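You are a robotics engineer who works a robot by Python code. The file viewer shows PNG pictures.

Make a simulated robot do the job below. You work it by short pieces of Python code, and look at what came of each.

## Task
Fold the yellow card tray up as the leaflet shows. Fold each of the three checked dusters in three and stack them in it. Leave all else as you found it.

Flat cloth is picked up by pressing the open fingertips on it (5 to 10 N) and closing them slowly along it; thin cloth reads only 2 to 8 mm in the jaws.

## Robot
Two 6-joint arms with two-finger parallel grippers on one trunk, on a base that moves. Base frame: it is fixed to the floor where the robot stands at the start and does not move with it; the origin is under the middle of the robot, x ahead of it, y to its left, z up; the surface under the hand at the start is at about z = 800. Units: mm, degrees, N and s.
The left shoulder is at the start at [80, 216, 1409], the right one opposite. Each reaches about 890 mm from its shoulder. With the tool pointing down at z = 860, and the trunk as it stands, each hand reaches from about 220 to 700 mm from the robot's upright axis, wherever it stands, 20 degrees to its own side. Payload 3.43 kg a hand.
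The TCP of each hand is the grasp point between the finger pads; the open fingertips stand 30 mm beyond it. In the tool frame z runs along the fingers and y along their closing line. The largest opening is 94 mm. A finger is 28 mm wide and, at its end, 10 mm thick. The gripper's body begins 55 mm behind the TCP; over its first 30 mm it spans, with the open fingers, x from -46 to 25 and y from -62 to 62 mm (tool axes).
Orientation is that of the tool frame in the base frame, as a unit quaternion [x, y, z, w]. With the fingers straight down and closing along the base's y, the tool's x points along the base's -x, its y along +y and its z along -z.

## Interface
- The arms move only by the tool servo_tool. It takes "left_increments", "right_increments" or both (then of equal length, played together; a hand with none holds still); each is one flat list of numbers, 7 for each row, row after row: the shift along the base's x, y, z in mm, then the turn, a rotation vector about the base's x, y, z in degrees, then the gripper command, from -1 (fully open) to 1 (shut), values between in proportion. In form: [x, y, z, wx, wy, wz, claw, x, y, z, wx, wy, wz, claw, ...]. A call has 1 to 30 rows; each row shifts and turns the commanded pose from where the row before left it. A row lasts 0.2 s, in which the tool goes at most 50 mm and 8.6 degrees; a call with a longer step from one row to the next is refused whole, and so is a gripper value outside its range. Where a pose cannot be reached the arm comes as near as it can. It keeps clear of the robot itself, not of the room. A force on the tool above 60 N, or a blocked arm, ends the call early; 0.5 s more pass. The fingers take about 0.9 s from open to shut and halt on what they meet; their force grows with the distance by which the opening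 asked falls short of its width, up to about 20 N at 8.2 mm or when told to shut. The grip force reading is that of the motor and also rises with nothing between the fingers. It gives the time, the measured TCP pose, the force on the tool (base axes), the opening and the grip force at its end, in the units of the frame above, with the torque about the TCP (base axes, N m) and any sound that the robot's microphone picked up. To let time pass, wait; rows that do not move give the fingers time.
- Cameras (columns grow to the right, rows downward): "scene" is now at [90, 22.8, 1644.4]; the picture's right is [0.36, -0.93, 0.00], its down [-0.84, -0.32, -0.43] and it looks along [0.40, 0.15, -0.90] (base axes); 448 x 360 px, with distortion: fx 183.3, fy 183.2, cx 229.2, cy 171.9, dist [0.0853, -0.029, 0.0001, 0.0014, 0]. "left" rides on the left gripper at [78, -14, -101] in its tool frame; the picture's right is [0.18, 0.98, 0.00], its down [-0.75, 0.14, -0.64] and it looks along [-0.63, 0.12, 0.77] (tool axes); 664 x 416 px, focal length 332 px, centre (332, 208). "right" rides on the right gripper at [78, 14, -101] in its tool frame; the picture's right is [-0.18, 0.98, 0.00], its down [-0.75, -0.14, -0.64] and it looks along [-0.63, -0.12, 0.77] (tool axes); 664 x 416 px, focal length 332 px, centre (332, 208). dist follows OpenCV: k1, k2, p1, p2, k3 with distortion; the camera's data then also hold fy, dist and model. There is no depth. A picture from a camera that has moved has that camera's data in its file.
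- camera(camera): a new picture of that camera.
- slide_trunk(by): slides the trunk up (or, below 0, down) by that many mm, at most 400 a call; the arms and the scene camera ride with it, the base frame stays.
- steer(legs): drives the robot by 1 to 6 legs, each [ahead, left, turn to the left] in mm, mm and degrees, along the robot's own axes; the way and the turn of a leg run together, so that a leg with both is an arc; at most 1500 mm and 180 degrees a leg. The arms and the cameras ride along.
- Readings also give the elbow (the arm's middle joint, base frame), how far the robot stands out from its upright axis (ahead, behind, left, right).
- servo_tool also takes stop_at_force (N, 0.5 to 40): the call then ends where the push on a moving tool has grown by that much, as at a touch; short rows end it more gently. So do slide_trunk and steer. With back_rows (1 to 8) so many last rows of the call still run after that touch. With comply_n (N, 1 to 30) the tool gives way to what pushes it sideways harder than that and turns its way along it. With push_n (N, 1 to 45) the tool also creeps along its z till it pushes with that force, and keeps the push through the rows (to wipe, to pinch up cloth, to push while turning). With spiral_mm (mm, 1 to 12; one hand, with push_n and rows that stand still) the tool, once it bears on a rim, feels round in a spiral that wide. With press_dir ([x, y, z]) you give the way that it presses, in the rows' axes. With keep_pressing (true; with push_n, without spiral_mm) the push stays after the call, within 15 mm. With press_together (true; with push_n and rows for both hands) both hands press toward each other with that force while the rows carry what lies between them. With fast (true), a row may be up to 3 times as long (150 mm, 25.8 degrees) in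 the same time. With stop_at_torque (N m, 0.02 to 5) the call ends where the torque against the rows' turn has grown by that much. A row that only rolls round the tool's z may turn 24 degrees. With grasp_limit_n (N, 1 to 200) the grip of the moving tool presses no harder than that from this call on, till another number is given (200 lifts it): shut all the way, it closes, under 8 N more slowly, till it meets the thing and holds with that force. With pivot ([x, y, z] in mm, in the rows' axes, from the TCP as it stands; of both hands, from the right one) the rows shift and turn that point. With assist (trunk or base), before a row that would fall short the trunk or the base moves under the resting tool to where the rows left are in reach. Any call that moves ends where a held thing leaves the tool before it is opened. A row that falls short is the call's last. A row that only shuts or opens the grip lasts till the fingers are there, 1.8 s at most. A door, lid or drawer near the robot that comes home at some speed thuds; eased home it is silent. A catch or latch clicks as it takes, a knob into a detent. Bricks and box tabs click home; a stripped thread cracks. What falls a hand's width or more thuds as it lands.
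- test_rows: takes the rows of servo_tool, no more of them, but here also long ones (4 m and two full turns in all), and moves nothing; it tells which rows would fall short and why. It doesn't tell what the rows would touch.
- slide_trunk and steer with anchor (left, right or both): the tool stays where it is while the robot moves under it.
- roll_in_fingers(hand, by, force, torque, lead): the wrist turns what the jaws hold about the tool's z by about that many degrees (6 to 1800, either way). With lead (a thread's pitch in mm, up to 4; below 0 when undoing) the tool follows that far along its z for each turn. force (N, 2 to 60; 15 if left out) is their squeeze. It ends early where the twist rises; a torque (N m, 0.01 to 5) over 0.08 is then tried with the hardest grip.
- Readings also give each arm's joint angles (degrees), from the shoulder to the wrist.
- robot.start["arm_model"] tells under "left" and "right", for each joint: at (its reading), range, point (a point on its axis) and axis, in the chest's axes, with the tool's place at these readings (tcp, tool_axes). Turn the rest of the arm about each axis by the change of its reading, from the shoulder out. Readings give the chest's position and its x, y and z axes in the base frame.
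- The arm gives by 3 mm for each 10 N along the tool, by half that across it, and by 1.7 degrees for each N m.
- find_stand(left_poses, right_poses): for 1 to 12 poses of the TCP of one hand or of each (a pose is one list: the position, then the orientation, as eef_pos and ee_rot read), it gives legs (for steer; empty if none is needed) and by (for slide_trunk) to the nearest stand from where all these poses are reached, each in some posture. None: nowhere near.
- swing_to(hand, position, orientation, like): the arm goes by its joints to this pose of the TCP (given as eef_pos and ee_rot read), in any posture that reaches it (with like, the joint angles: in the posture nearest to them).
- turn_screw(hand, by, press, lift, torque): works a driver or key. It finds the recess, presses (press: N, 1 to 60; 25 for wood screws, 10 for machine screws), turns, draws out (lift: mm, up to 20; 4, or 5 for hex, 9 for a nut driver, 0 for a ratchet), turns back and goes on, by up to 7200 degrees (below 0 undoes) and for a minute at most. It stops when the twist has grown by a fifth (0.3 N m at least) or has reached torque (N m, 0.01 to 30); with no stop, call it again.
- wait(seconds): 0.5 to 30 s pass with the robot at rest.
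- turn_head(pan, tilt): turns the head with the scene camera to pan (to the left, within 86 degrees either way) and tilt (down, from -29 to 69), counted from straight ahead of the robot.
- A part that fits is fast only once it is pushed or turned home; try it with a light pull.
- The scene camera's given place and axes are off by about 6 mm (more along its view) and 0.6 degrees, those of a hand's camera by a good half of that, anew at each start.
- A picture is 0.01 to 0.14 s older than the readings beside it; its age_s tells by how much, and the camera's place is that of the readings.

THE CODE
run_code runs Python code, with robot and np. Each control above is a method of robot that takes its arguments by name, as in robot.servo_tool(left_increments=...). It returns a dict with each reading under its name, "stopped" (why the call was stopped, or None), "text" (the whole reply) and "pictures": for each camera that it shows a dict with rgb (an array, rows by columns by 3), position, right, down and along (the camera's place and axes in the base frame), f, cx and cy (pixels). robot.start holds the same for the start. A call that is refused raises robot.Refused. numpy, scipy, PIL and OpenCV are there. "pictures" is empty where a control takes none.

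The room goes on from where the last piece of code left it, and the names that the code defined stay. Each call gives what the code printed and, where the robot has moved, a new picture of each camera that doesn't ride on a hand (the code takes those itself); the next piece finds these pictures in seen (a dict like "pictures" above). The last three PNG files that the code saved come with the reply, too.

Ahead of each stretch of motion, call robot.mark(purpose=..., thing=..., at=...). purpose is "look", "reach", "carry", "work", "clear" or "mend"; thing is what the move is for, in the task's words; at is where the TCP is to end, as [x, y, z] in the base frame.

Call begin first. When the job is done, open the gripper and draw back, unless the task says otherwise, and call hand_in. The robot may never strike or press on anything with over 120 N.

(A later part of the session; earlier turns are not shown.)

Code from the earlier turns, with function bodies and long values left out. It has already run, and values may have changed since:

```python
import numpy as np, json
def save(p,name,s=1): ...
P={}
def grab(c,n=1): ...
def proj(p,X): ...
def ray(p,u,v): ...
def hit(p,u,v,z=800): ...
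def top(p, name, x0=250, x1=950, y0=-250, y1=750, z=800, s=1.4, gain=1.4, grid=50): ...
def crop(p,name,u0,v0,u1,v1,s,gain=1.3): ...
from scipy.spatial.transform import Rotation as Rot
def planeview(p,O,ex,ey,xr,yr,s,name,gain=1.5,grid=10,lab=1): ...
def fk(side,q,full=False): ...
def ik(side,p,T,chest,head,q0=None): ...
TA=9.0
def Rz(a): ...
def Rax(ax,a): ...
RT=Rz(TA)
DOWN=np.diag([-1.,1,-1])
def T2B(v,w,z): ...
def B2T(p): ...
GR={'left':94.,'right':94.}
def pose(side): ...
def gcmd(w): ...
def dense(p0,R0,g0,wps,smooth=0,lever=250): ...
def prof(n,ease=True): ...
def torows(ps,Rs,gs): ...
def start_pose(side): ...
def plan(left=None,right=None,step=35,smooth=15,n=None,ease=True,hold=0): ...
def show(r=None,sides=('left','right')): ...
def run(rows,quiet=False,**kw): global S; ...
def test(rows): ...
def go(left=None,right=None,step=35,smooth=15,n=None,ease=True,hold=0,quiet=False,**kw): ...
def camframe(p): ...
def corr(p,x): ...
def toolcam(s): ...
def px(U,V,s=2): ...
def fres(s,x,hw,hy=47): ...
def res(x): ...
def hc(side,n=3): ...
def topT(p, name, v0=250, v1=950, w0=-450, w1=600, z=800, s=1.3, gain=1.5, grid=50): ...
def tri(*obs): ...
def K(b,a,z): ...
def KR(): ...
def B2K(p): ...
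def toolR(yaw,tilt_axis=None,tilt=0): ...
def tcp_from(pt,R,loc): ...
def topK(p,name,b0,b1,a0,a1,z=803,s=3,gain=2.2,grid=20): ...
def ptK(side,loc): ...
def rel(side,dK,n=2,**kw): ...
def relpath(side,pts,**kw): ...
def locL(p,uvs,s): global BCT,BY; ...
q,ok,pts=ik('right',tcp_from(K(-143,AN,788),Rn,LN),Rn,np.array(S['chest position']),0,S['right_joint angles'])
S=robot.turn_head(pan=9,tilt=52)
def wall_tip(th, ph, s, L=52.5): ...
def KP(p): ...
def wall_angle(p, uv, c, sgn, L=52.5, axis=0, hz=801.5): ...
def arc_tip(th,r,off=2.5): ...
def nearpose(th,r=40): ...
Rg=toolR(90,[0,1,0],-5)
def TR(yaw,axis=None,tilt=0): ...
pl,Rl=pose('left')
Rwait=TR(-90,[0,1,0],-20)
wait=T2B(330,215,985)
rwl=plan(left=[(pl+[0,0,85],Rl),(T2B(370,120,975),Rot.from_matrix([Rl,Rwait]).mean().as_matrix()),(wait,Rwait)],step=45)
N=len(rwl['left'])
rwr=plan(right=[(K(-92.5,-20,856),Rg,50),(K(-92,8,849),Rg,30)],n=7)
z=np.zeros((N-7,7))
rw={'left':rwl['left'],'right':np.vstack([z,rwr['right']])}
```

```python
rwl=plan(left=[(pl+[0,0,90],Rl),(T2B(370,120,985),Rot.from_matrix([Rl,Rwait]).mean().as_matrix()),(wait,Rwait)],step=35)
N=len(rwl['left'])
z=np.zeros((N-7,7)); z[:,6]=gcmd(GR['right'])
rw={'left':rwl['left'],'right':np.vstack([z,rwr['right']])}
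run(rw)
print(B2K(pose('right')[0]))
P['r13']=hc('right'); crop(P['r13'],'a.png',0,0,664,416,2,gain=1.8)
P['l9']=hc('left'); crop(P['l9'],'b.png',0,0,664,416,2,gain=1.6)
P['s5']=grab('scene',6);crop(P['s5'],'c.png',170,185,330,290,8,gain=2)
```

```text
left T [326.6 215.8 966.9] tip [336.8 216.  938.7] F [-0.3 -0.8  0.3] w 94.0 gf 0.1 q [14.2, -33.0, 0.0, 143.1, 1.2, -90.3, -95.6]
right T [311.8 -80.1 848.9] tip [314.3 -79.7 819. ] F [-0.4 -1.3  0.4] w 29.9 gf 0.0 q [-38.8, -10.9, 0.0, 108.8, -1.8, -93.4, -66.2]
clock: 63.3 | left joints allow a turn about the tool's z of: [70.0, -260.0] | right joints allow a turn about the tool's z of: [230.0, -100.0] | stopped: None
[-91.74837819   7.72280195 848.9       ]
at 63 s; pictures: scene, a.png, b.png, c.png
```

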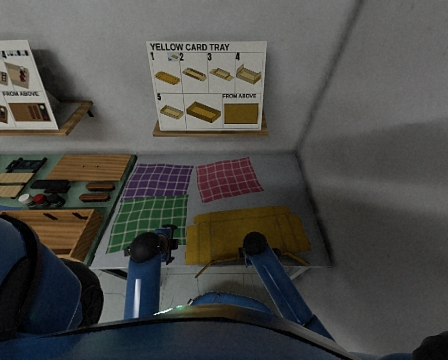

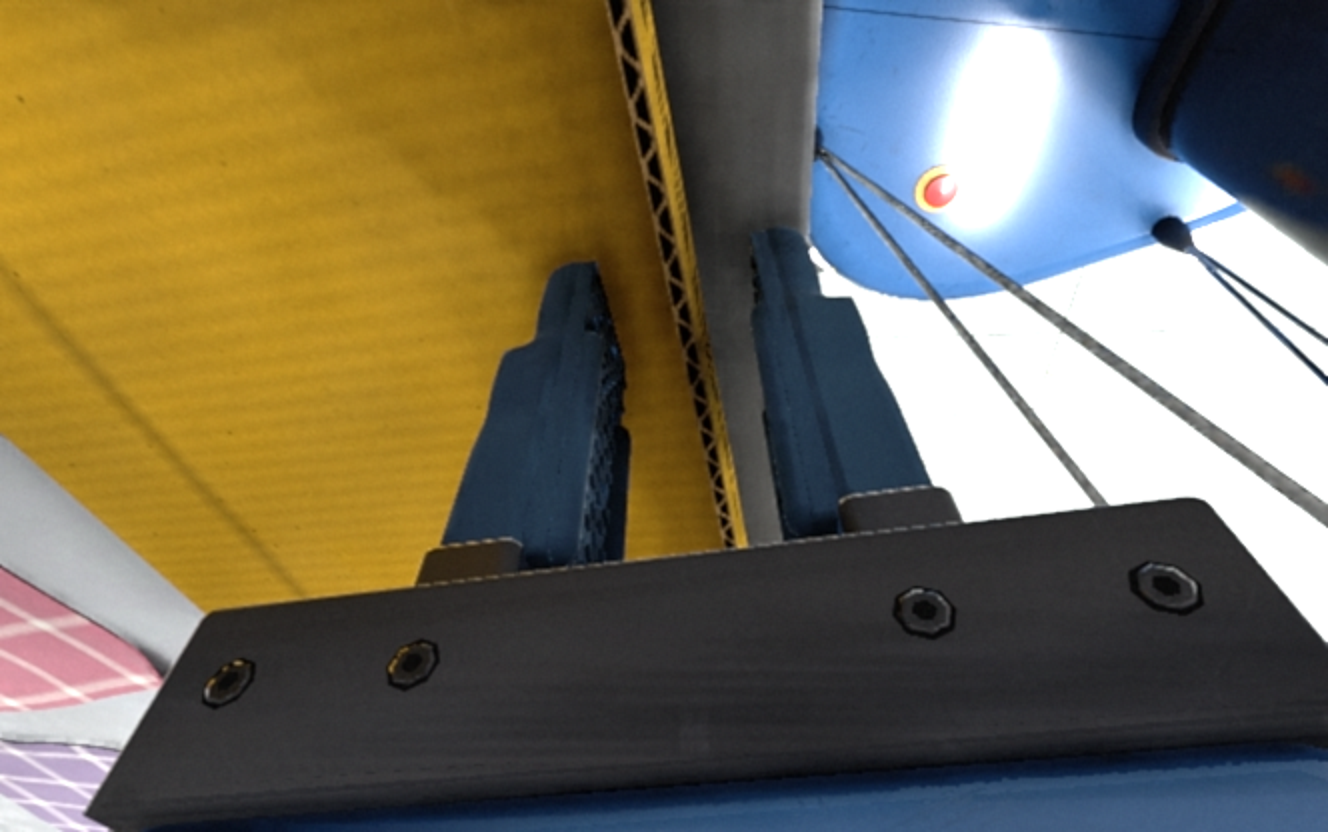

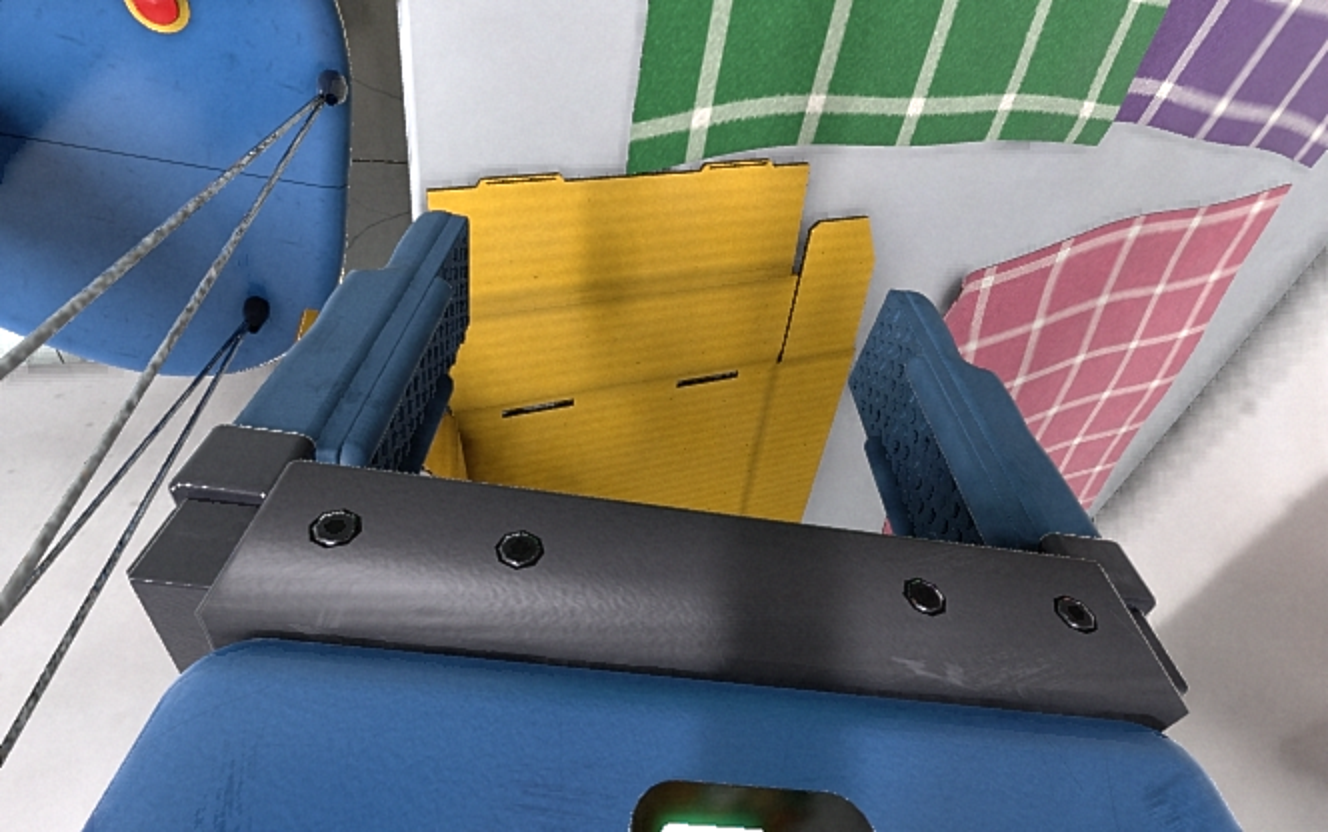

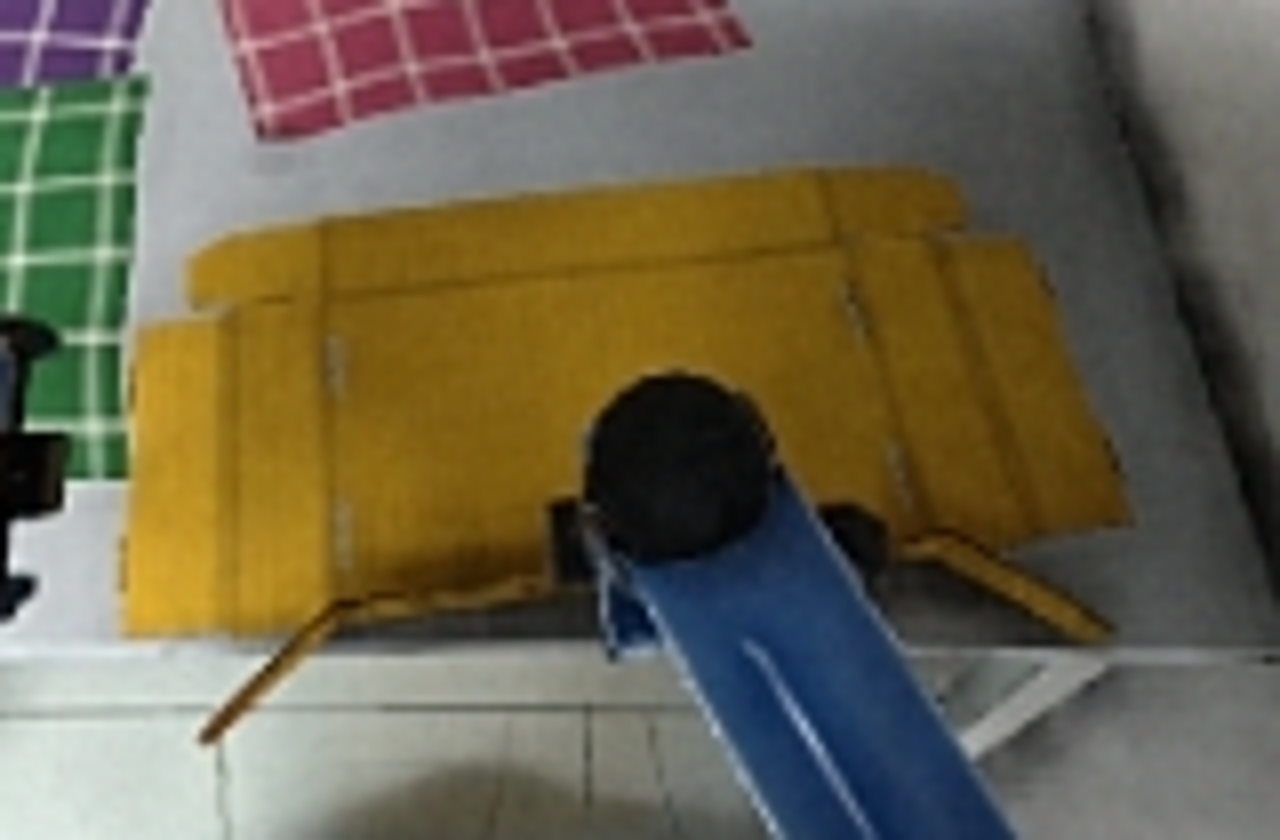

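```python
robot.mark(purpose="carry",thing="yellow card tray",at=list(T2B(484,-92,849)))
p0,R0=pose('right')
go(right=[(p0+[0,0,-3],R0,0)],n=1,grasp_limit_n=14)
p0,R0=pose('right')
GRIP_K=(B2K(p0),KR().T@R0)
R1=Rax(KR()[:,1],-8)@R0
go(right=[(p0+[0,0,25],Rax(KR()[:,1],-5)@R0),(p0+[0,0,60]+RT@[12,0,0],R1)],step=22)
P['l9']=hc('left'); crop(P['l9'],'b.png',0,0,664,416,2,gain=1.6)
P['r13']=hc('right'); crop(P['r13'],'a.png',0,0,664,416,1.5,gain=1.8)
```

```text
right T [311.5 -79.9 845.9] tip [314.  -79.6 816. ] F [-0.6 -0.9  0.5] w 7.2 gf 7.9 q [-38.9, -10.9, 0.0, 108.3, -1.8, -92.9, -66.1]
clock: 64.5 | right joints allow a turn about the tool's z of: [230.0, -100.0] | stopped: None
right T [323.  -80.3 906.3] tip [329.6 -79.7 877. ] F [ 0.  -1.1 -1.5] w 6.7 gf 16.4 q [-40.2, -12.5, 0.0, 119.8, -5.5, -95.8, -65.9]
clock: 65.9 | right joints allow a turn about the tool's z of: [230.0, -100.0] | stopped: None
at 66 s; pictures: scene, b.png, a.png
```

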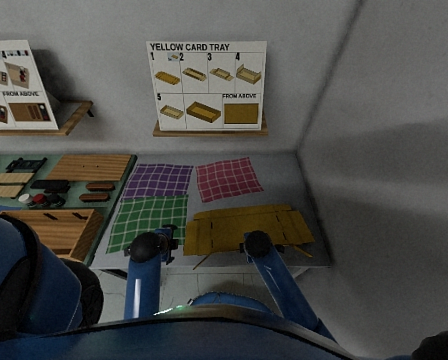

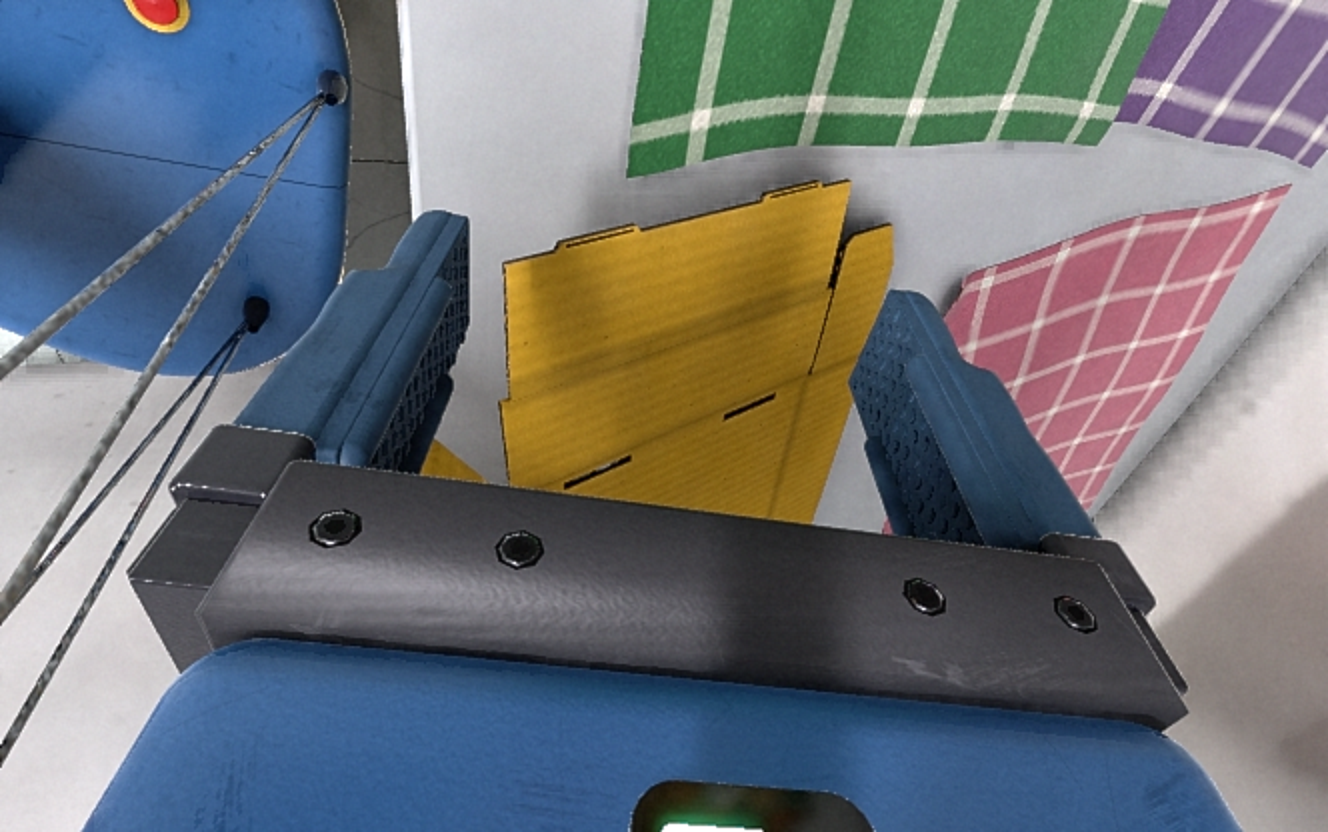

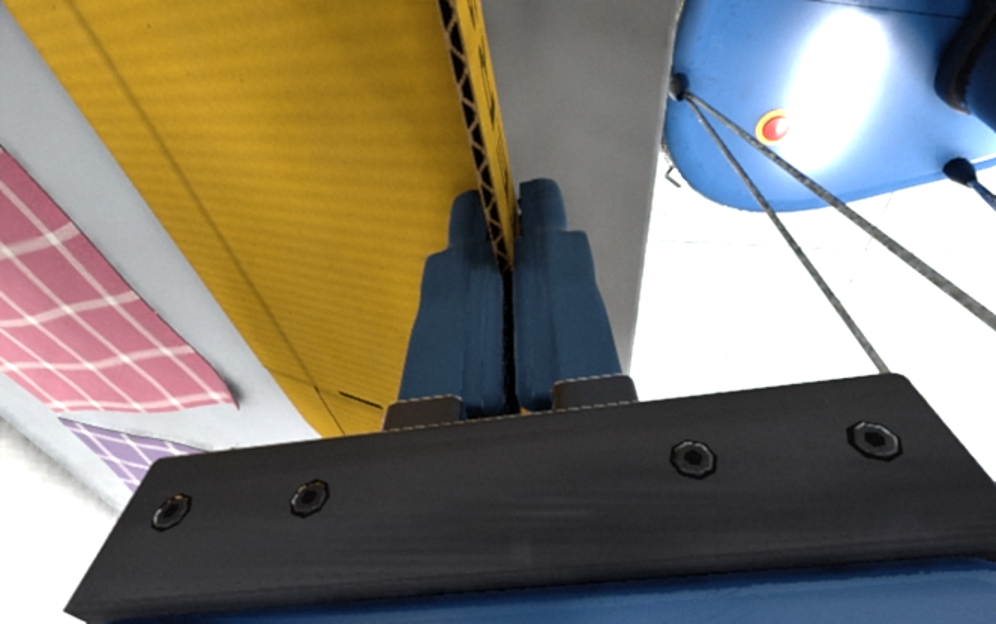

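```python
def hitK(p,uv,axis,val):
    q=KP(p); d=ray(q,*uv); o=q['position']; return np.round(o+d*(val-o[axis])/d[axis],1)
for uv in [(565,486),(631,459),(725,418),(774,397)]: print(hitK(P['l9'],px(*uv),1,155.5))
for uv in [(503,264),(849,181)]: print(hitK(P['l9'],px(*uv),1,277))
print(hitK(P['l9'],px(889,224),1,243),hitK(P['l9'],px(810,374),1,161))
print(B2K(pose('right')[0]))
print(tri((P['l9'],px(810,374)),(P['r13'],px(340,393,1.5))))
```

```text
[-47.7 155.5 856.6]
[-13.2 155.5 848.1]
[ 43.4 155.5 832.6]
[ 76.7 155.5 823.6]
[-66.5 277.  866.2]
[ 87.2 277.  826.2]
[133.5 243.  805.3] [102.  161.  816.3]
[-80.63837295   6.29879929 906.3       ]
(array([479.7,  96.8, 817. ]), 6.13)
at 66 s; pictures: none, as the robot has not moved
```

```python
g,RG=GRIP_K
def carry_pose(c,yaw,dz,tilt):
    Rt=Rz(TA+yaw); return (RT@np.r_[c,0]+Rt@(g+[0,0,dz]), Rt@Rax([0,1,0],tilt)@RG)
wp=[carry_pose((422,-79),6,100,-9)]
for f in np.linspace(0.08,1,13):
    s=np.sin(np.pi*f)
    wp.append(carry_pose((422+(394-422)*f+55*s,-79-5*f-12*s),6-186*f,100,-9))
wp+=[carry_pose((394,-84),-180,55,-8),carry_pose((394,-84),-180,20,-4),carry_pose((394,-84),-180,3,0)]
rw=plan(right=wp,step=33,smooth=8); print(len(rw['right']))
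for w in wp[::2]:
    q,ok,pts=ik('right',w[0],w[1],np.array(S['chest position']),0,q if w is not wp[0] else S['right_joint angles']); print(np.round(q),ok,np.round(B2T(w[0])))
test(rw)
```

```text
31
[ -39.  -11.    0.  125.   -6. -102.  -67.] True [330. -81. 946.]
[ -46.   -0.    0.  115.  -12. -107.  -34.] True [362. -42. 946.]
[ -46.   11.    0.  101.  -15. -111.   -7.] True [408. -13. 946.]
[ -43.   22.    0.   85.  -14. -112.   20.] True [456.  -1. 946.]
[ -39.   30.    0.   72.  -10. -112.   46.] True [493.  -9. 946.]
[ -33.   33.    0.   67.   -5. -113.   70.] True [510. -34. 946.]
[ -27.   30.    0.   73.    1. -116.   95.] False [500. -71. 946.]
[ -24.   25.    0.   73.    3. -110.  106.] True [486. -92. 901.]
[-25.  20.   0.  72.   1. -96. 107.] True [486. -92. 849.]
31 rows: right hand would fall short: row 25, 26, 27 (row 25: joint 5 at its end (1 is at the shoulder); short by 7.0 mm and 4.0 degrees; another posture of the arm reaches the last pose; with assist the robot looks for a place from which the rows are in reach)
at 66 s; pictures: scene
```

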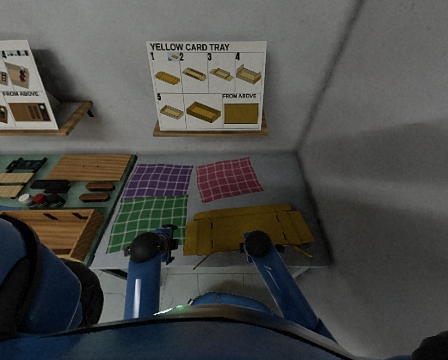

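```python
wp=[carry_pose((422,-79),6,100,-9)]
for f in np.linspace(0.08,1,13):
    s=np.sin(np.pi*f); e=np.clip((f-.6)/.4,0,1)
    wp.append(carry_pose((422+(394-422)*f+55*s,-79-5*f-12*s),6-186*f,100-20*e,-9+3*e))
wp+=[carry_pose((394,-84),-180,50,-6),carry_pose((394,-84),-180,20,-3),carry_pose((394,-84),-180,3,0)]
rw=plan(right=wp,step=33,smooth=8); t=test(rw)
if 'every row' in t['text']:
    run(rw)
    P['l9']=hc('left'); crop(P['l9'],'b.png',0,0,664,416,2,gain=1.6)
    P['r13']=hc('right'); crop(P['r13'],'a.png',0,0,664,416,1.5,gain=1.8)
    P['s5']=grab('scene',6); topT(P['s5'],'c.png',200,700,-450,400,s=1.6,z=801)
```

```text
31 rows: every row is in reach
right T [352.9 -50.5 945.6] tip [359.9 -52.4 916.5] F [ 0.3 -1.4  0.1] w 0.0 gf 16.5 q [-44.8, -3.2, 0.0, 118.0, -11.1, -105.8, -41.8]
clock: 67.3 | right joints allow a turn about the tool's z of: [210.0, -130.0] | stopped in row 6 (right hand): the held thing left the tool; the commanded pose is now the measured one | stopped: stopped in row 6 (right hand): the held thing left the tool; the commanded pose is now the measured one
at 67 s; pictures: scene, b.png, a.png, c.png
```

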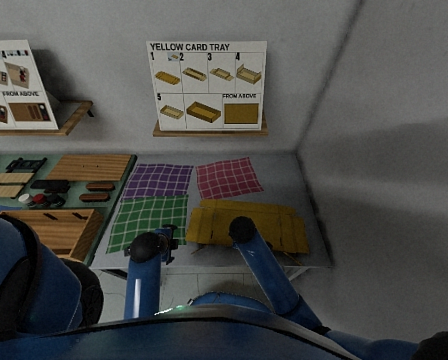

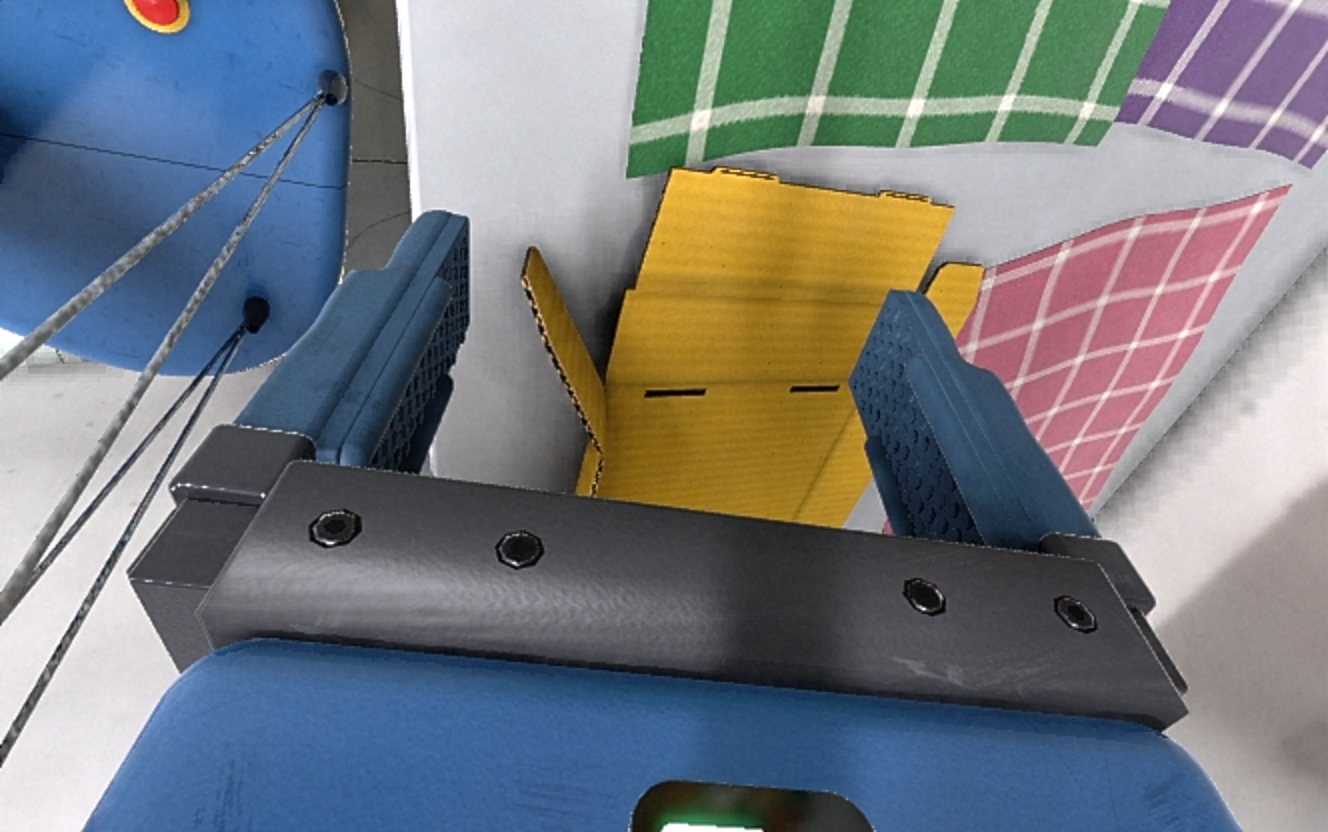

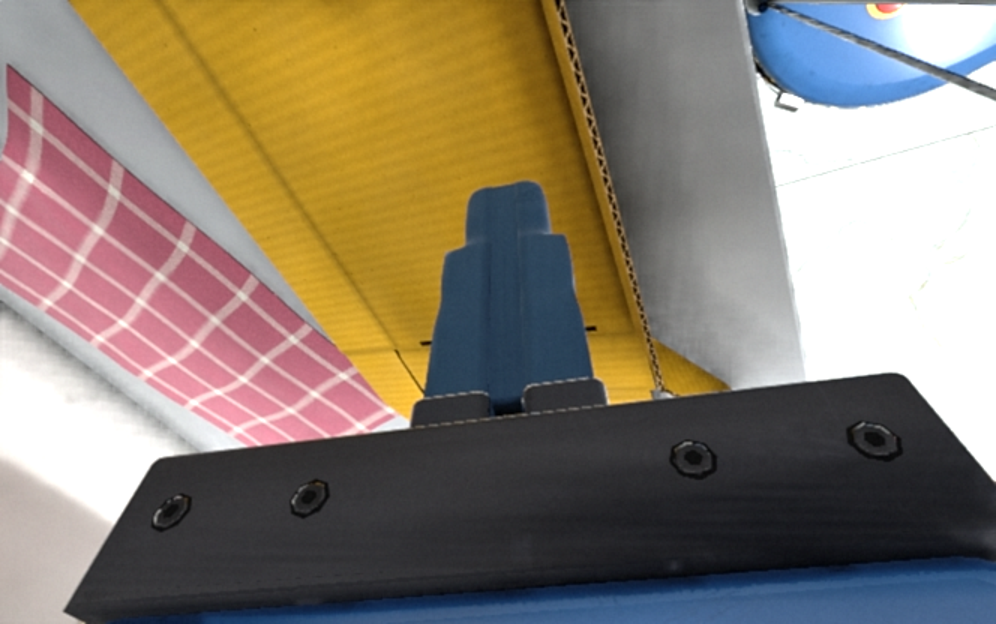

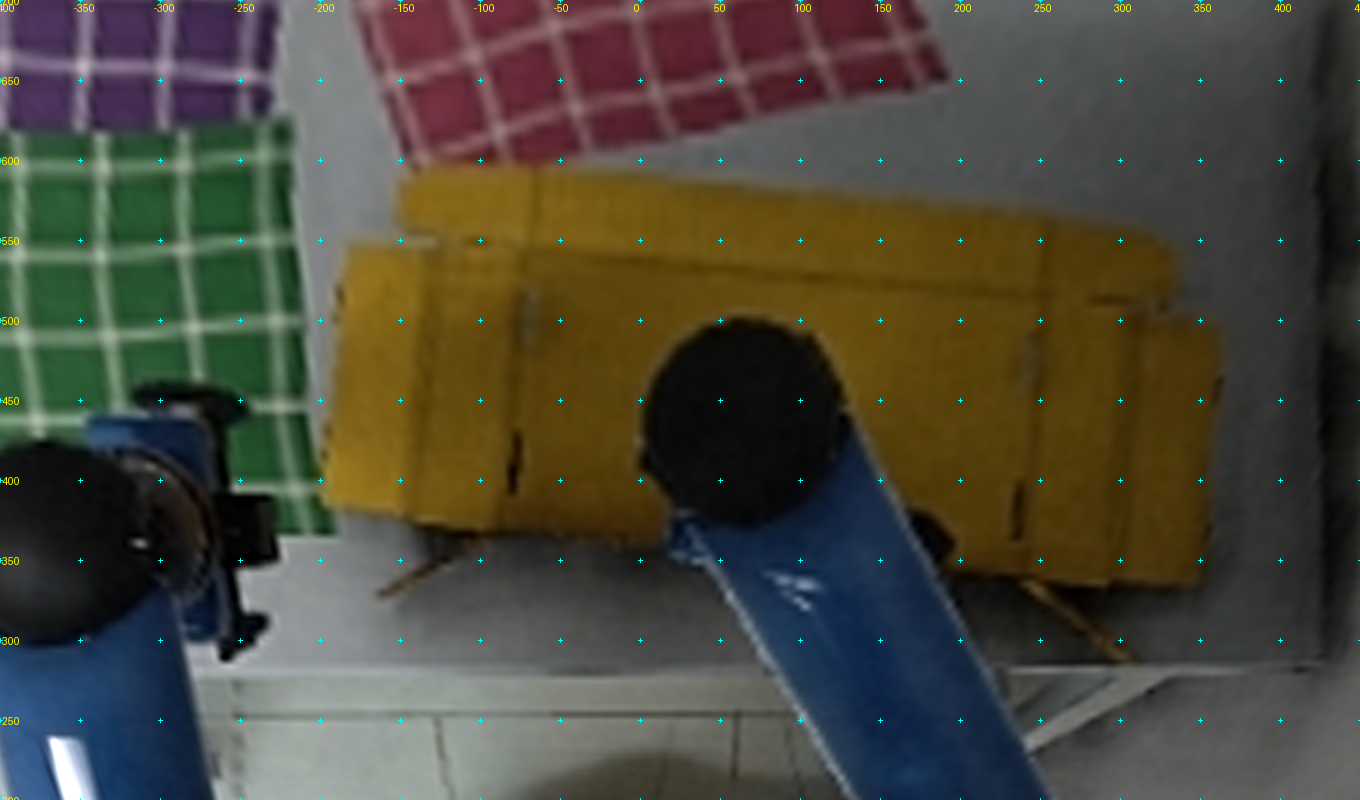

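```python
A=B2T(hit(P['l9'],*px(839,388),804)); print(A)
for uv in [(170,0),(335,287)]: print(np.round(B2T(hit(P['r13'],*px(*uv,1.5),803)),1))
for uv in [(72,0),(230,205),(400,405)]: print(np.round(B2T(hit(P['r13'],*px(*uv,1.5),805)),1))
BY=-5.4; BCT=(A-Rz(BY)@np.array([65.3,155.5,0]))[:2]; print(BCT)
for uv in [(645,395),(705,392),(791,390),(839,388)]: print(hitK(P['l9'],px(*uv),1,155.5))
print(hitK(P['l9'],px(981,266),1,243),hitK(P['l9'],px(669,168),1,277),hitK(P['l9'],px(953,207),1,277))
Rf=toolR(90,[0,1,0],10); LF=[0,-47.5,30]
tr=tcp_from(K(150,-62,850),Rf,LF)
Rh=toolR(-90); tl=K(-18,66,890)
rwr=plan(right=[(T2B(450,-130,935),None,70),(tr,Rf,94)],n=12)
rwl=plan(left=[(T2B(400,60,950),Rh),(tl,Rh)],n=10)
z=np.zeros((2,7)); z[:,6]=-1
rw={'right':rwr['right'],'left':np.vstack([z,rwl['left']])}
test(rw)
```

```text
[524.91371095  69.76406411 804.        ]
[ 520.  -166.2  803. ]
[558.9   5.9 803. ]
[ 571.2 -190.2  805. ]
[583.3 -72.3 805. ]
[588.  130.4 805. ]
[445.26967194 -78.90054853]
[-66.5 155.5 809.1]
[-29.7 155.5 807. ]
[ 28.6 155.5 805.7]
[ 65.3 155.5 804. ]
[124.6 243.  801.9] [-89.8 277.  816.5] [ 69.8 277.  811.8]
12 rows: every row is in reach
at 67 s; pictures: scene
```

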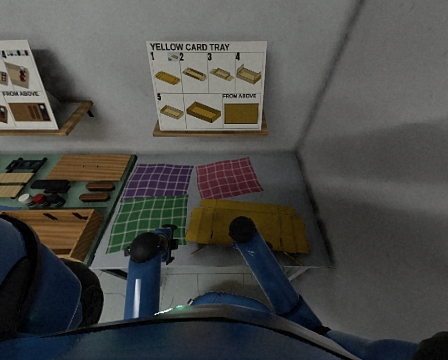

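```python
robot.mark(purpose="mend",thing="yellow card tray, far long wall",at=list(tr-[0,0,49]))
run(rw,grasp_limit_n=200)
P['l10']=hc('left'); crop(P['l10'],'b.png',0,0,664,416,2,gain=1.6)
P['r14']=hc('right'); crop(P['r14'],'a.png',0,0,664,416,2,gain=2)
topK(P['l10'],'c.png',-130,200,-120,220,s=3.5,gain=2,grid=20)
```

```text
right T [ 547.6 -151.1  888.1] tip [ 542.4 -150.7  858.6] F [-0.6 -0.2  1.7] w 92.3 gf 0.1 q [-16.6, 32.2, 0.0, 58.8, 2.2, -100.6, -77.1]
left T [433.2 -12.2 890.5] tip [433.2 -12.2 860.5] F [-0.3 -0.2 -0.4] w 94.0 gf 0.0 q [-24.6, 5.0, 0.0, 99.6, 0.0, -104.7, -61.7]
clock: 70.1 | left joints allow a turn about the tool's z of: [110.0, -230.0] | right joints allow a turn about the tool's z of: [240.0, -90.0] | stopped: None
at 70 s; pictures: scene, b.png, a.png, c.png
```

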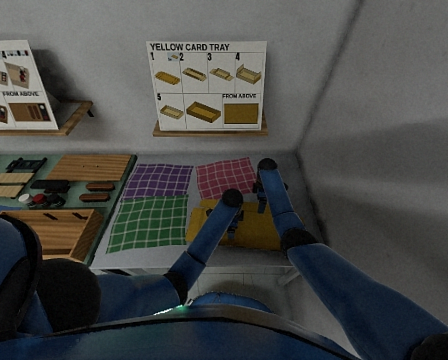

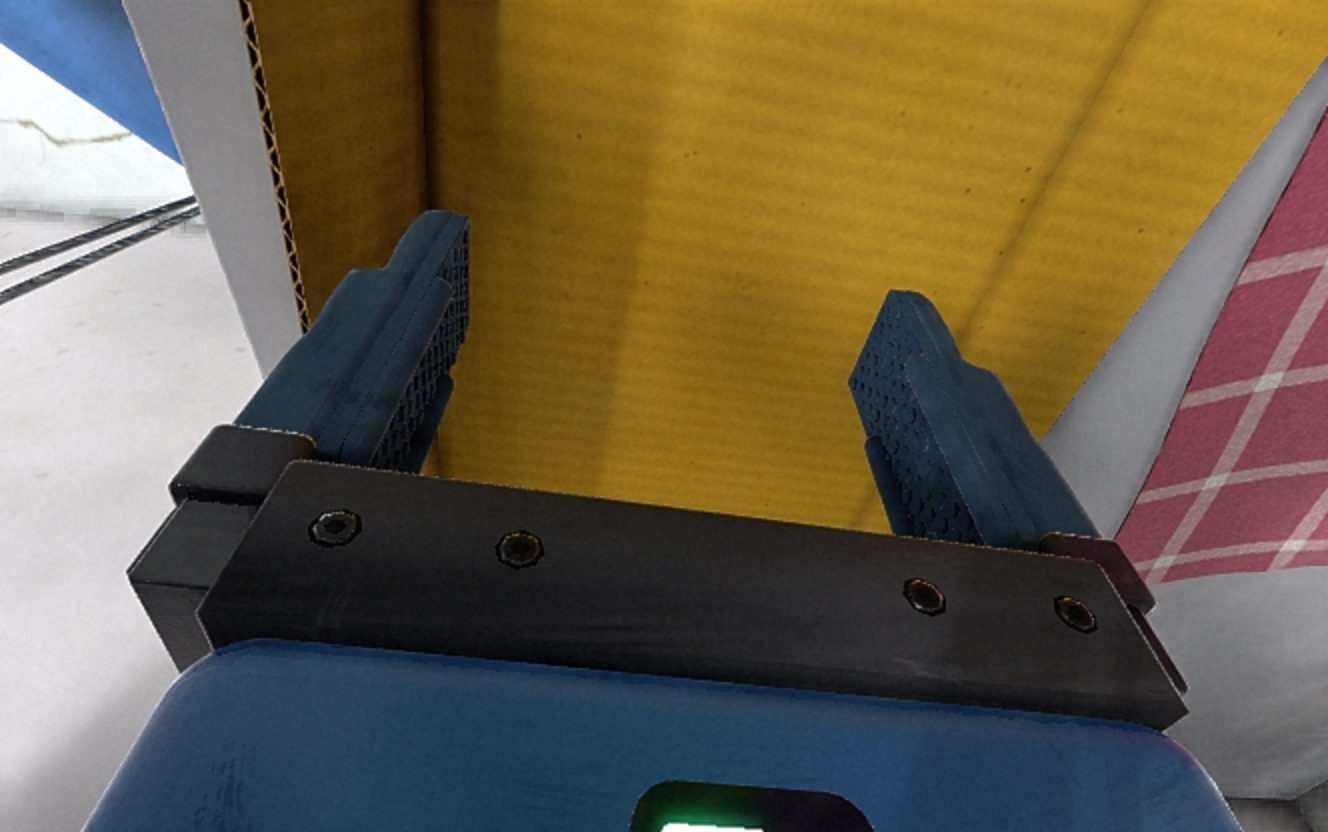

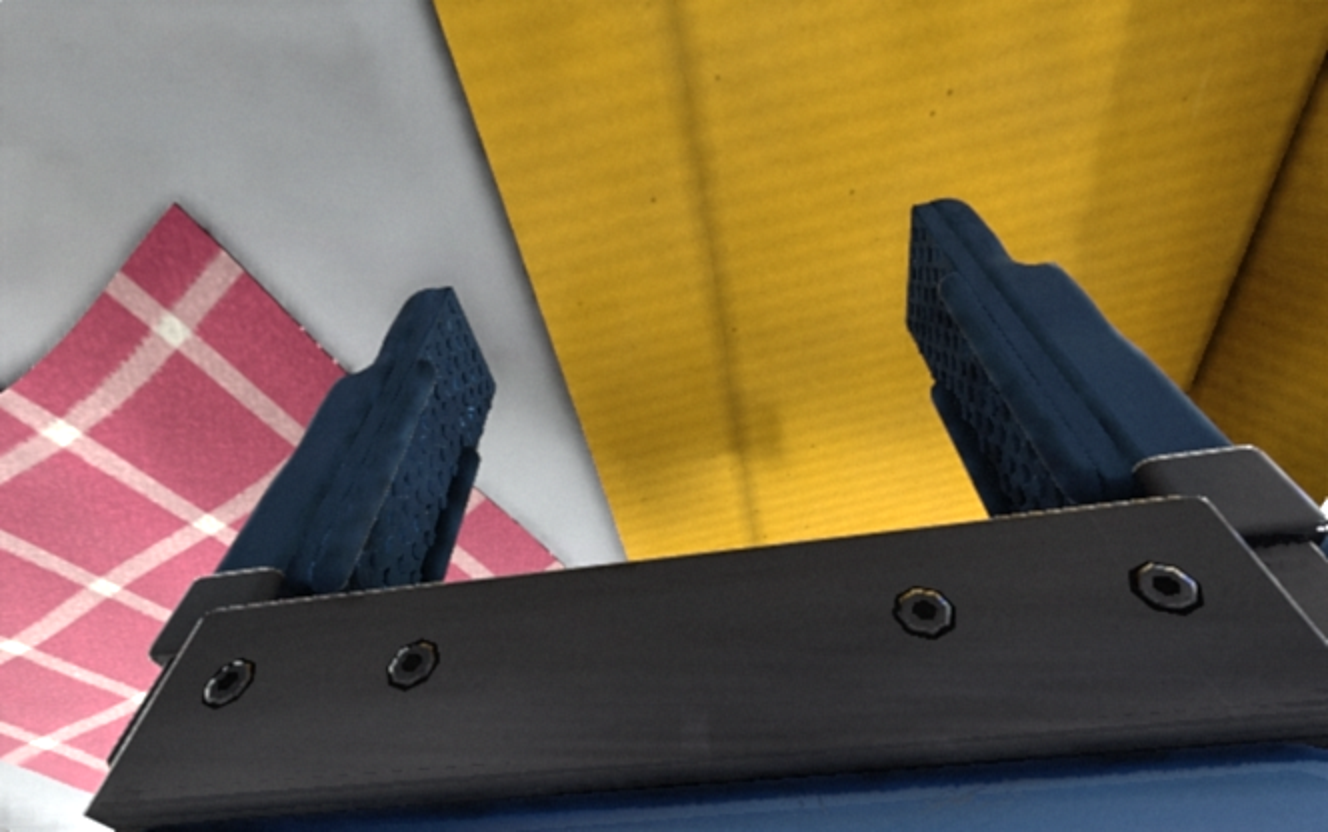

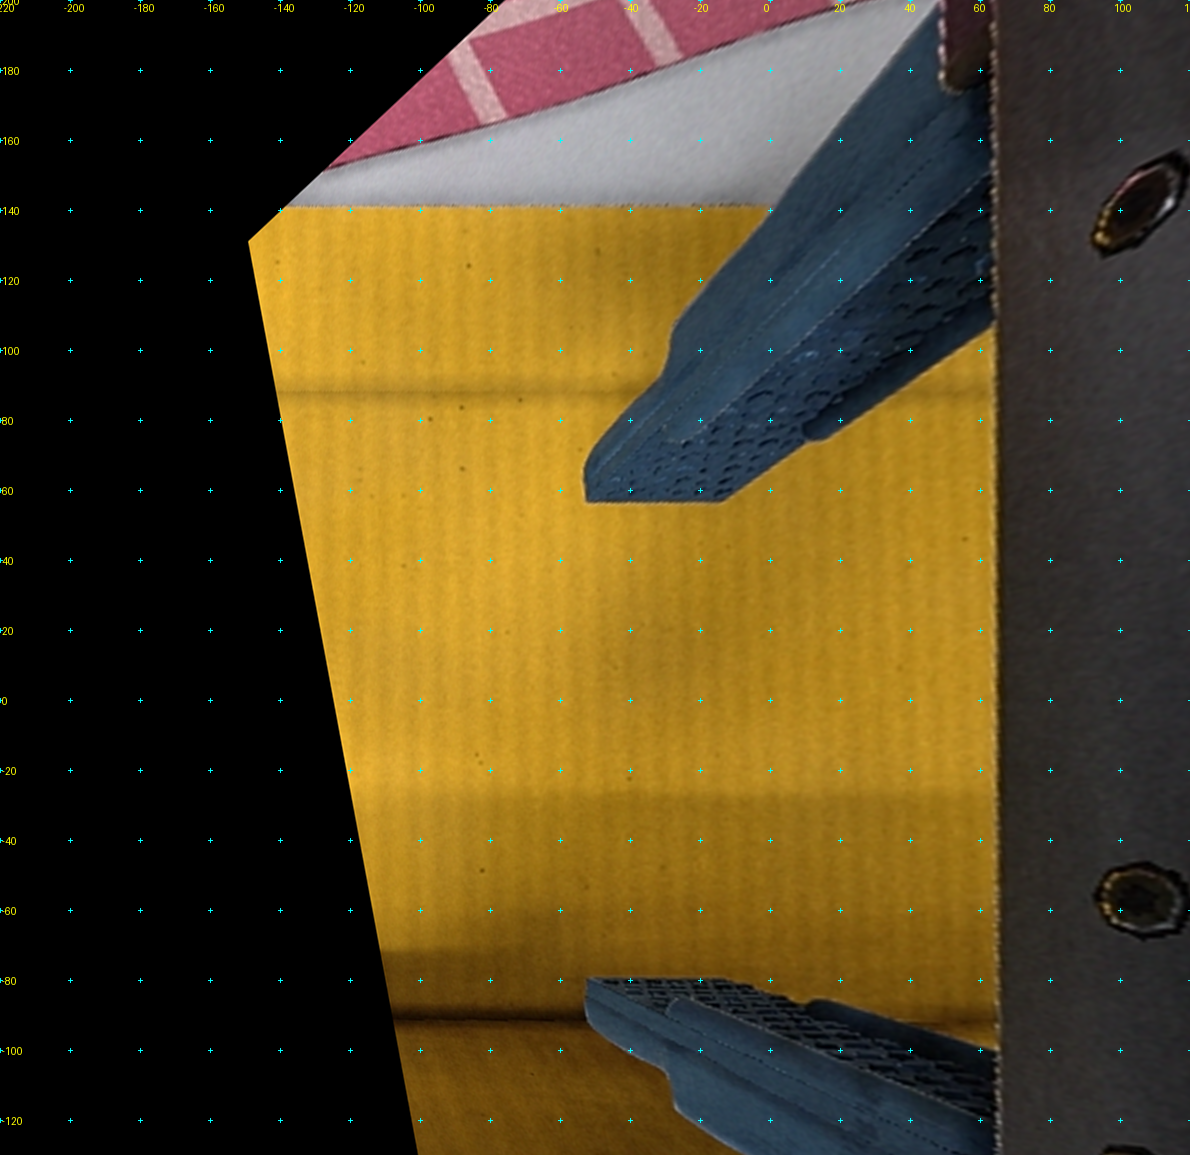

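```python
for uv in [(247,10),(275,170),(300,320)]: print(wall_angle(P['l10'],px(*uv),-89,-1,hz=808))
BCT=BCT+Rz(BY)[:2,:2]@np.array([-1.2,0])
robot.mark(purpose="reach",thing="yellow card tray",at=list(K(-16,66,833)))
go(left=[(K(-16,66,838),Rh)],step=22,quiet=True)
go(left=[(K(-16,66,832),Rh)],n=3,ease=False,hold=3,push_n=20,keep_pressing=True)
P['l11']=hc('left'); crop(P['l11'],'a.png',0,0,664,416,1.5,gain=1.6)
p0,R0=pose('left'); hk=B2K(p0); print(hk)
end=T2B(333+hk[0],-88+hk[1],p0[2])
robot.mark(purpose="carry",thing="yellow card tray",at=list(end))
go(left=[(end,Rz(5.4)@R0)],step=9,push_n=20,keep_pressing=True)
P['l12']=hc('left'); crop(P['l12'],'b.png',0,0,664,416,1.5,gain=1.6)
P['s5']=grab('scene',6); topT(P['s5'],'c.png',150,650,-450,400,s=1.6,z=801)
```

```text
(70.8, array([-106.2,  111.4,  857.6]))
(70.1, array([-106.9,   81.8,  857.4]))
(68.6, array([-108.1,   43.9,  856.9]))
left T [435.3 -11.5 832.9] tip [435.3 -11.4 802.9] F [-2.2  4.1 20. ] w 93.6 gf 0.0 q [-24.3, 4.9, 0.0, 89.2, -0.1, -94.2, -61.9]
clock: 72.8 | left joints allow a turn about the tool's z of: [110.0, -230.0] | stopped: None
[-15.11038579  66.12825552 832.9       ]
left T [321.1 -23.7 833. ] tip [321.2 -23.9 803. ] F [ 5.2  0.5 20.6] w 93.2 gf 0.0 q [-38.1, -8.1, 0.0, 103.5, 0.1, -95.1, -42.9]
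clock: 76.4 | left joints allow a turn about the tool's z of: [130.0, -210.0] | stopped: None
at 76 s; pictures: scene, a.png, b.png, c.png
```

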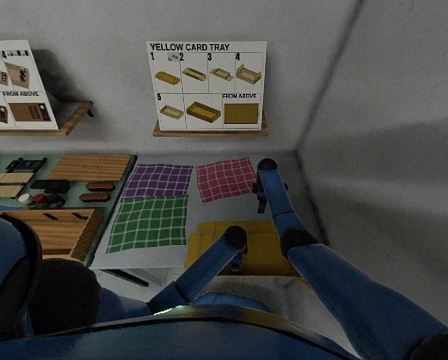

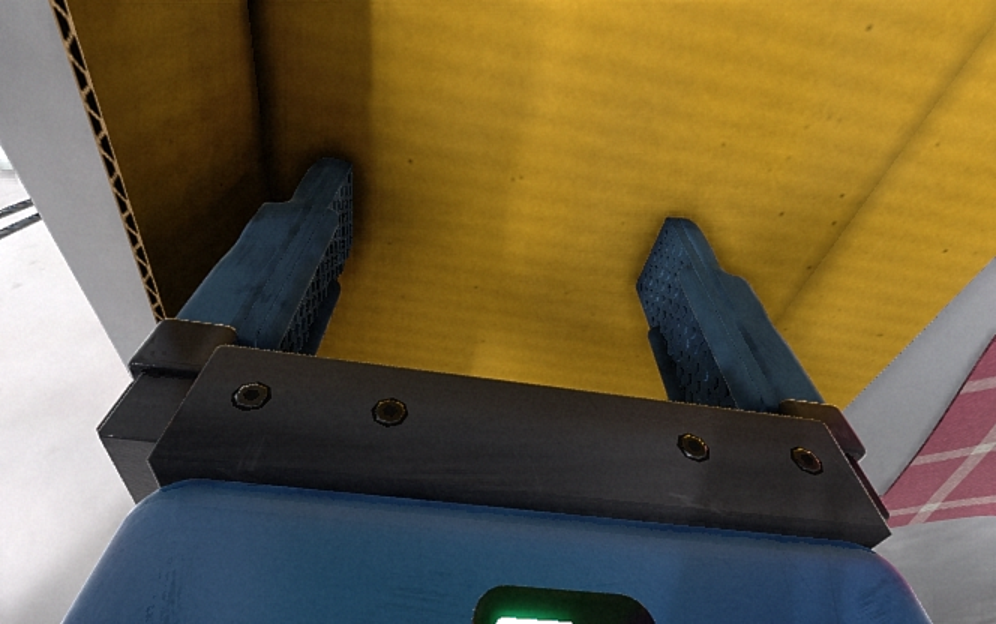

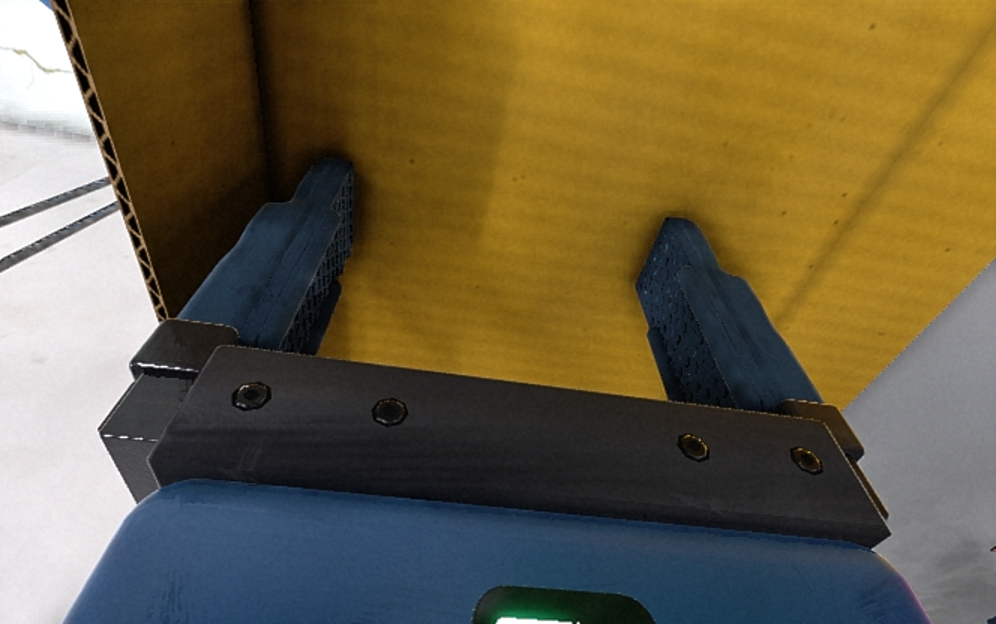

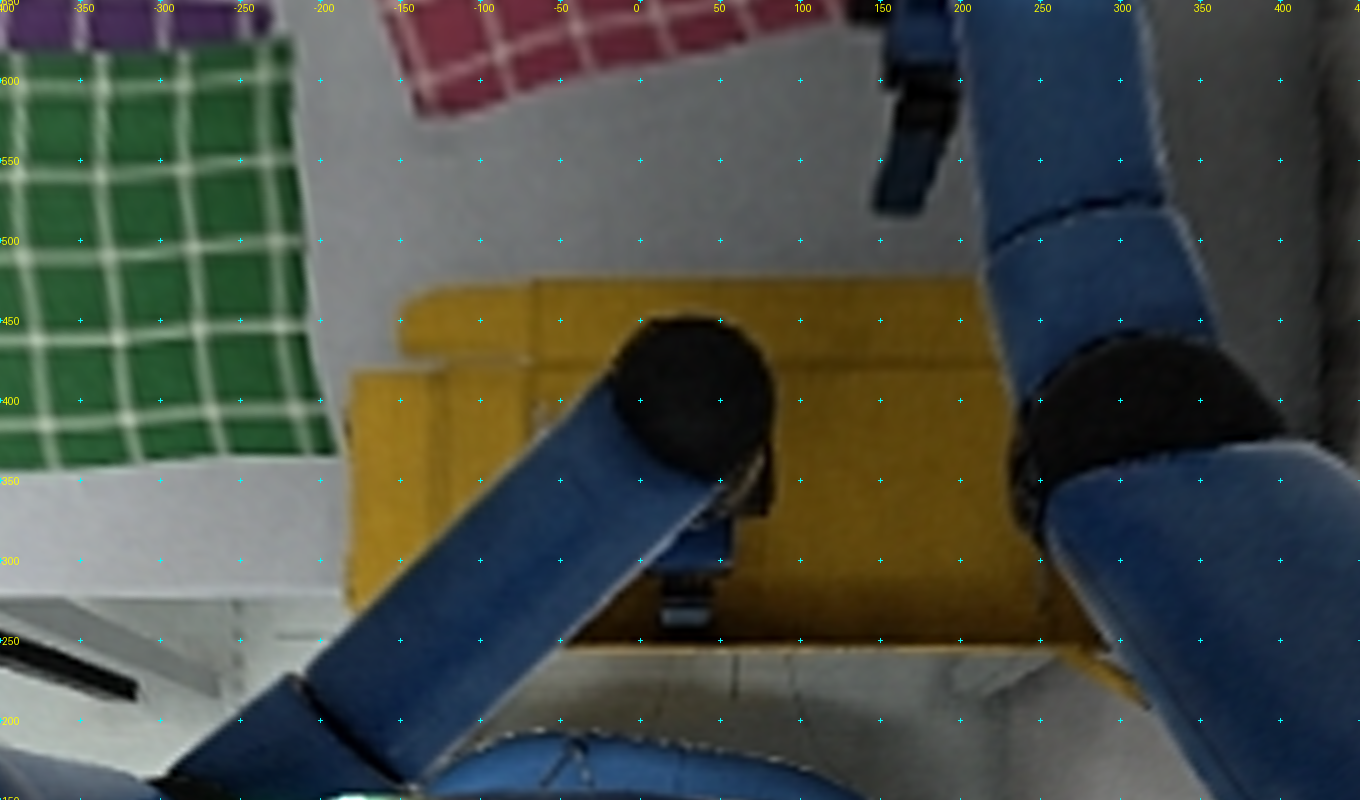

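```python
for uv in [(985,30),(800,288)]: print(np.round(B2T(hit(P['l12'],*px(*uv,1.5),803)),1))
BY=0.0; BCT=np.array([336.0,-90.0])
for uv in [(985,30),(800,288),(990,262),(850,408),(250,10),(270,190)]: print(np.round(B2K(hit(P['l12'],*px(*uv,1.5),803)),1))
PH=28; Rf=toolR(90,[0,1,0],PH); AF=-57
PV=T2B(289,0,800)
pl,Rl=pose('left')
def rock(ang,dz=0):
    M=Rax(RT[:,1],-ang); return (PV+M@(pl-PV)+[0,0,dz],M@Rl)
rwl=plan(left=[rock(0.01,3)]+[rock(a,4.5) for a in (2,4,6,8)],n=8,smooth=0)
rwr=plan(right=[(tcp_from(K(168,AF,830),Rf,LF),Rf),(tcp_from(K(153,AF,808),Rf,LF),Rf)],n=8,smooth=8)
rw={'left':rwl['left'],'right':rwr['right']}
t=test(rw)
if 'every row' in t['text']:
    robot.mark(purpose="work",thing="yellow card tray, far long wall",at=list(tcp_from(K(130,AF,806),Rf,LF)))
    run(rw); print(ptK('right',LF))
    P['r14']=hc('right'); crop(P['r14'],'a.png',0,0,664,416,2,gain=2)
    P['l12']=hc('left'); crop(P['l12'],'b.png',0,0,664,416,1.5,gain=1.6)
```

```text
[423.6  53.2 803. ]
[424.5 -26.4 803. ]
[ 87.6 143.2 803. ]
[ 88.5  63.6 803. ]
[143.6  84.9 803. ]
[146.2   8.4 803. ]
[-85.9 115.4 803. ]
[-86.5  68.3 803. ]
8 rows: every row is in reach
left T [313.4 -23.1 837.1] tip [317.6 -23.2 807.4] F [2.  0.5 8.8] w 93.4 gf 0.1 q [-43.3, -11.8, 0.0, 107.2, -6.2, -90.4, -38.1]
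right T [ 460.5 -146.8  857.2] tip [ 446.4 -146.9  830.7] F [ 1.2 -0.5  2.6] w 92.3 gf 0.1 q [-17.7, 28.6, 0.0, 55.3, 4.4, -111.7, -80.5]
clock: 78.5 | left joints allow a turn about the tool's z of: [130.0, -210.0] | right joints allow a turn about the tool's z of: [250.0, -90.0] | stopped: None
[152.28386204 -56.99873903 808.37214088]
at 78 s; pictures: scene, a.png, b.png
```

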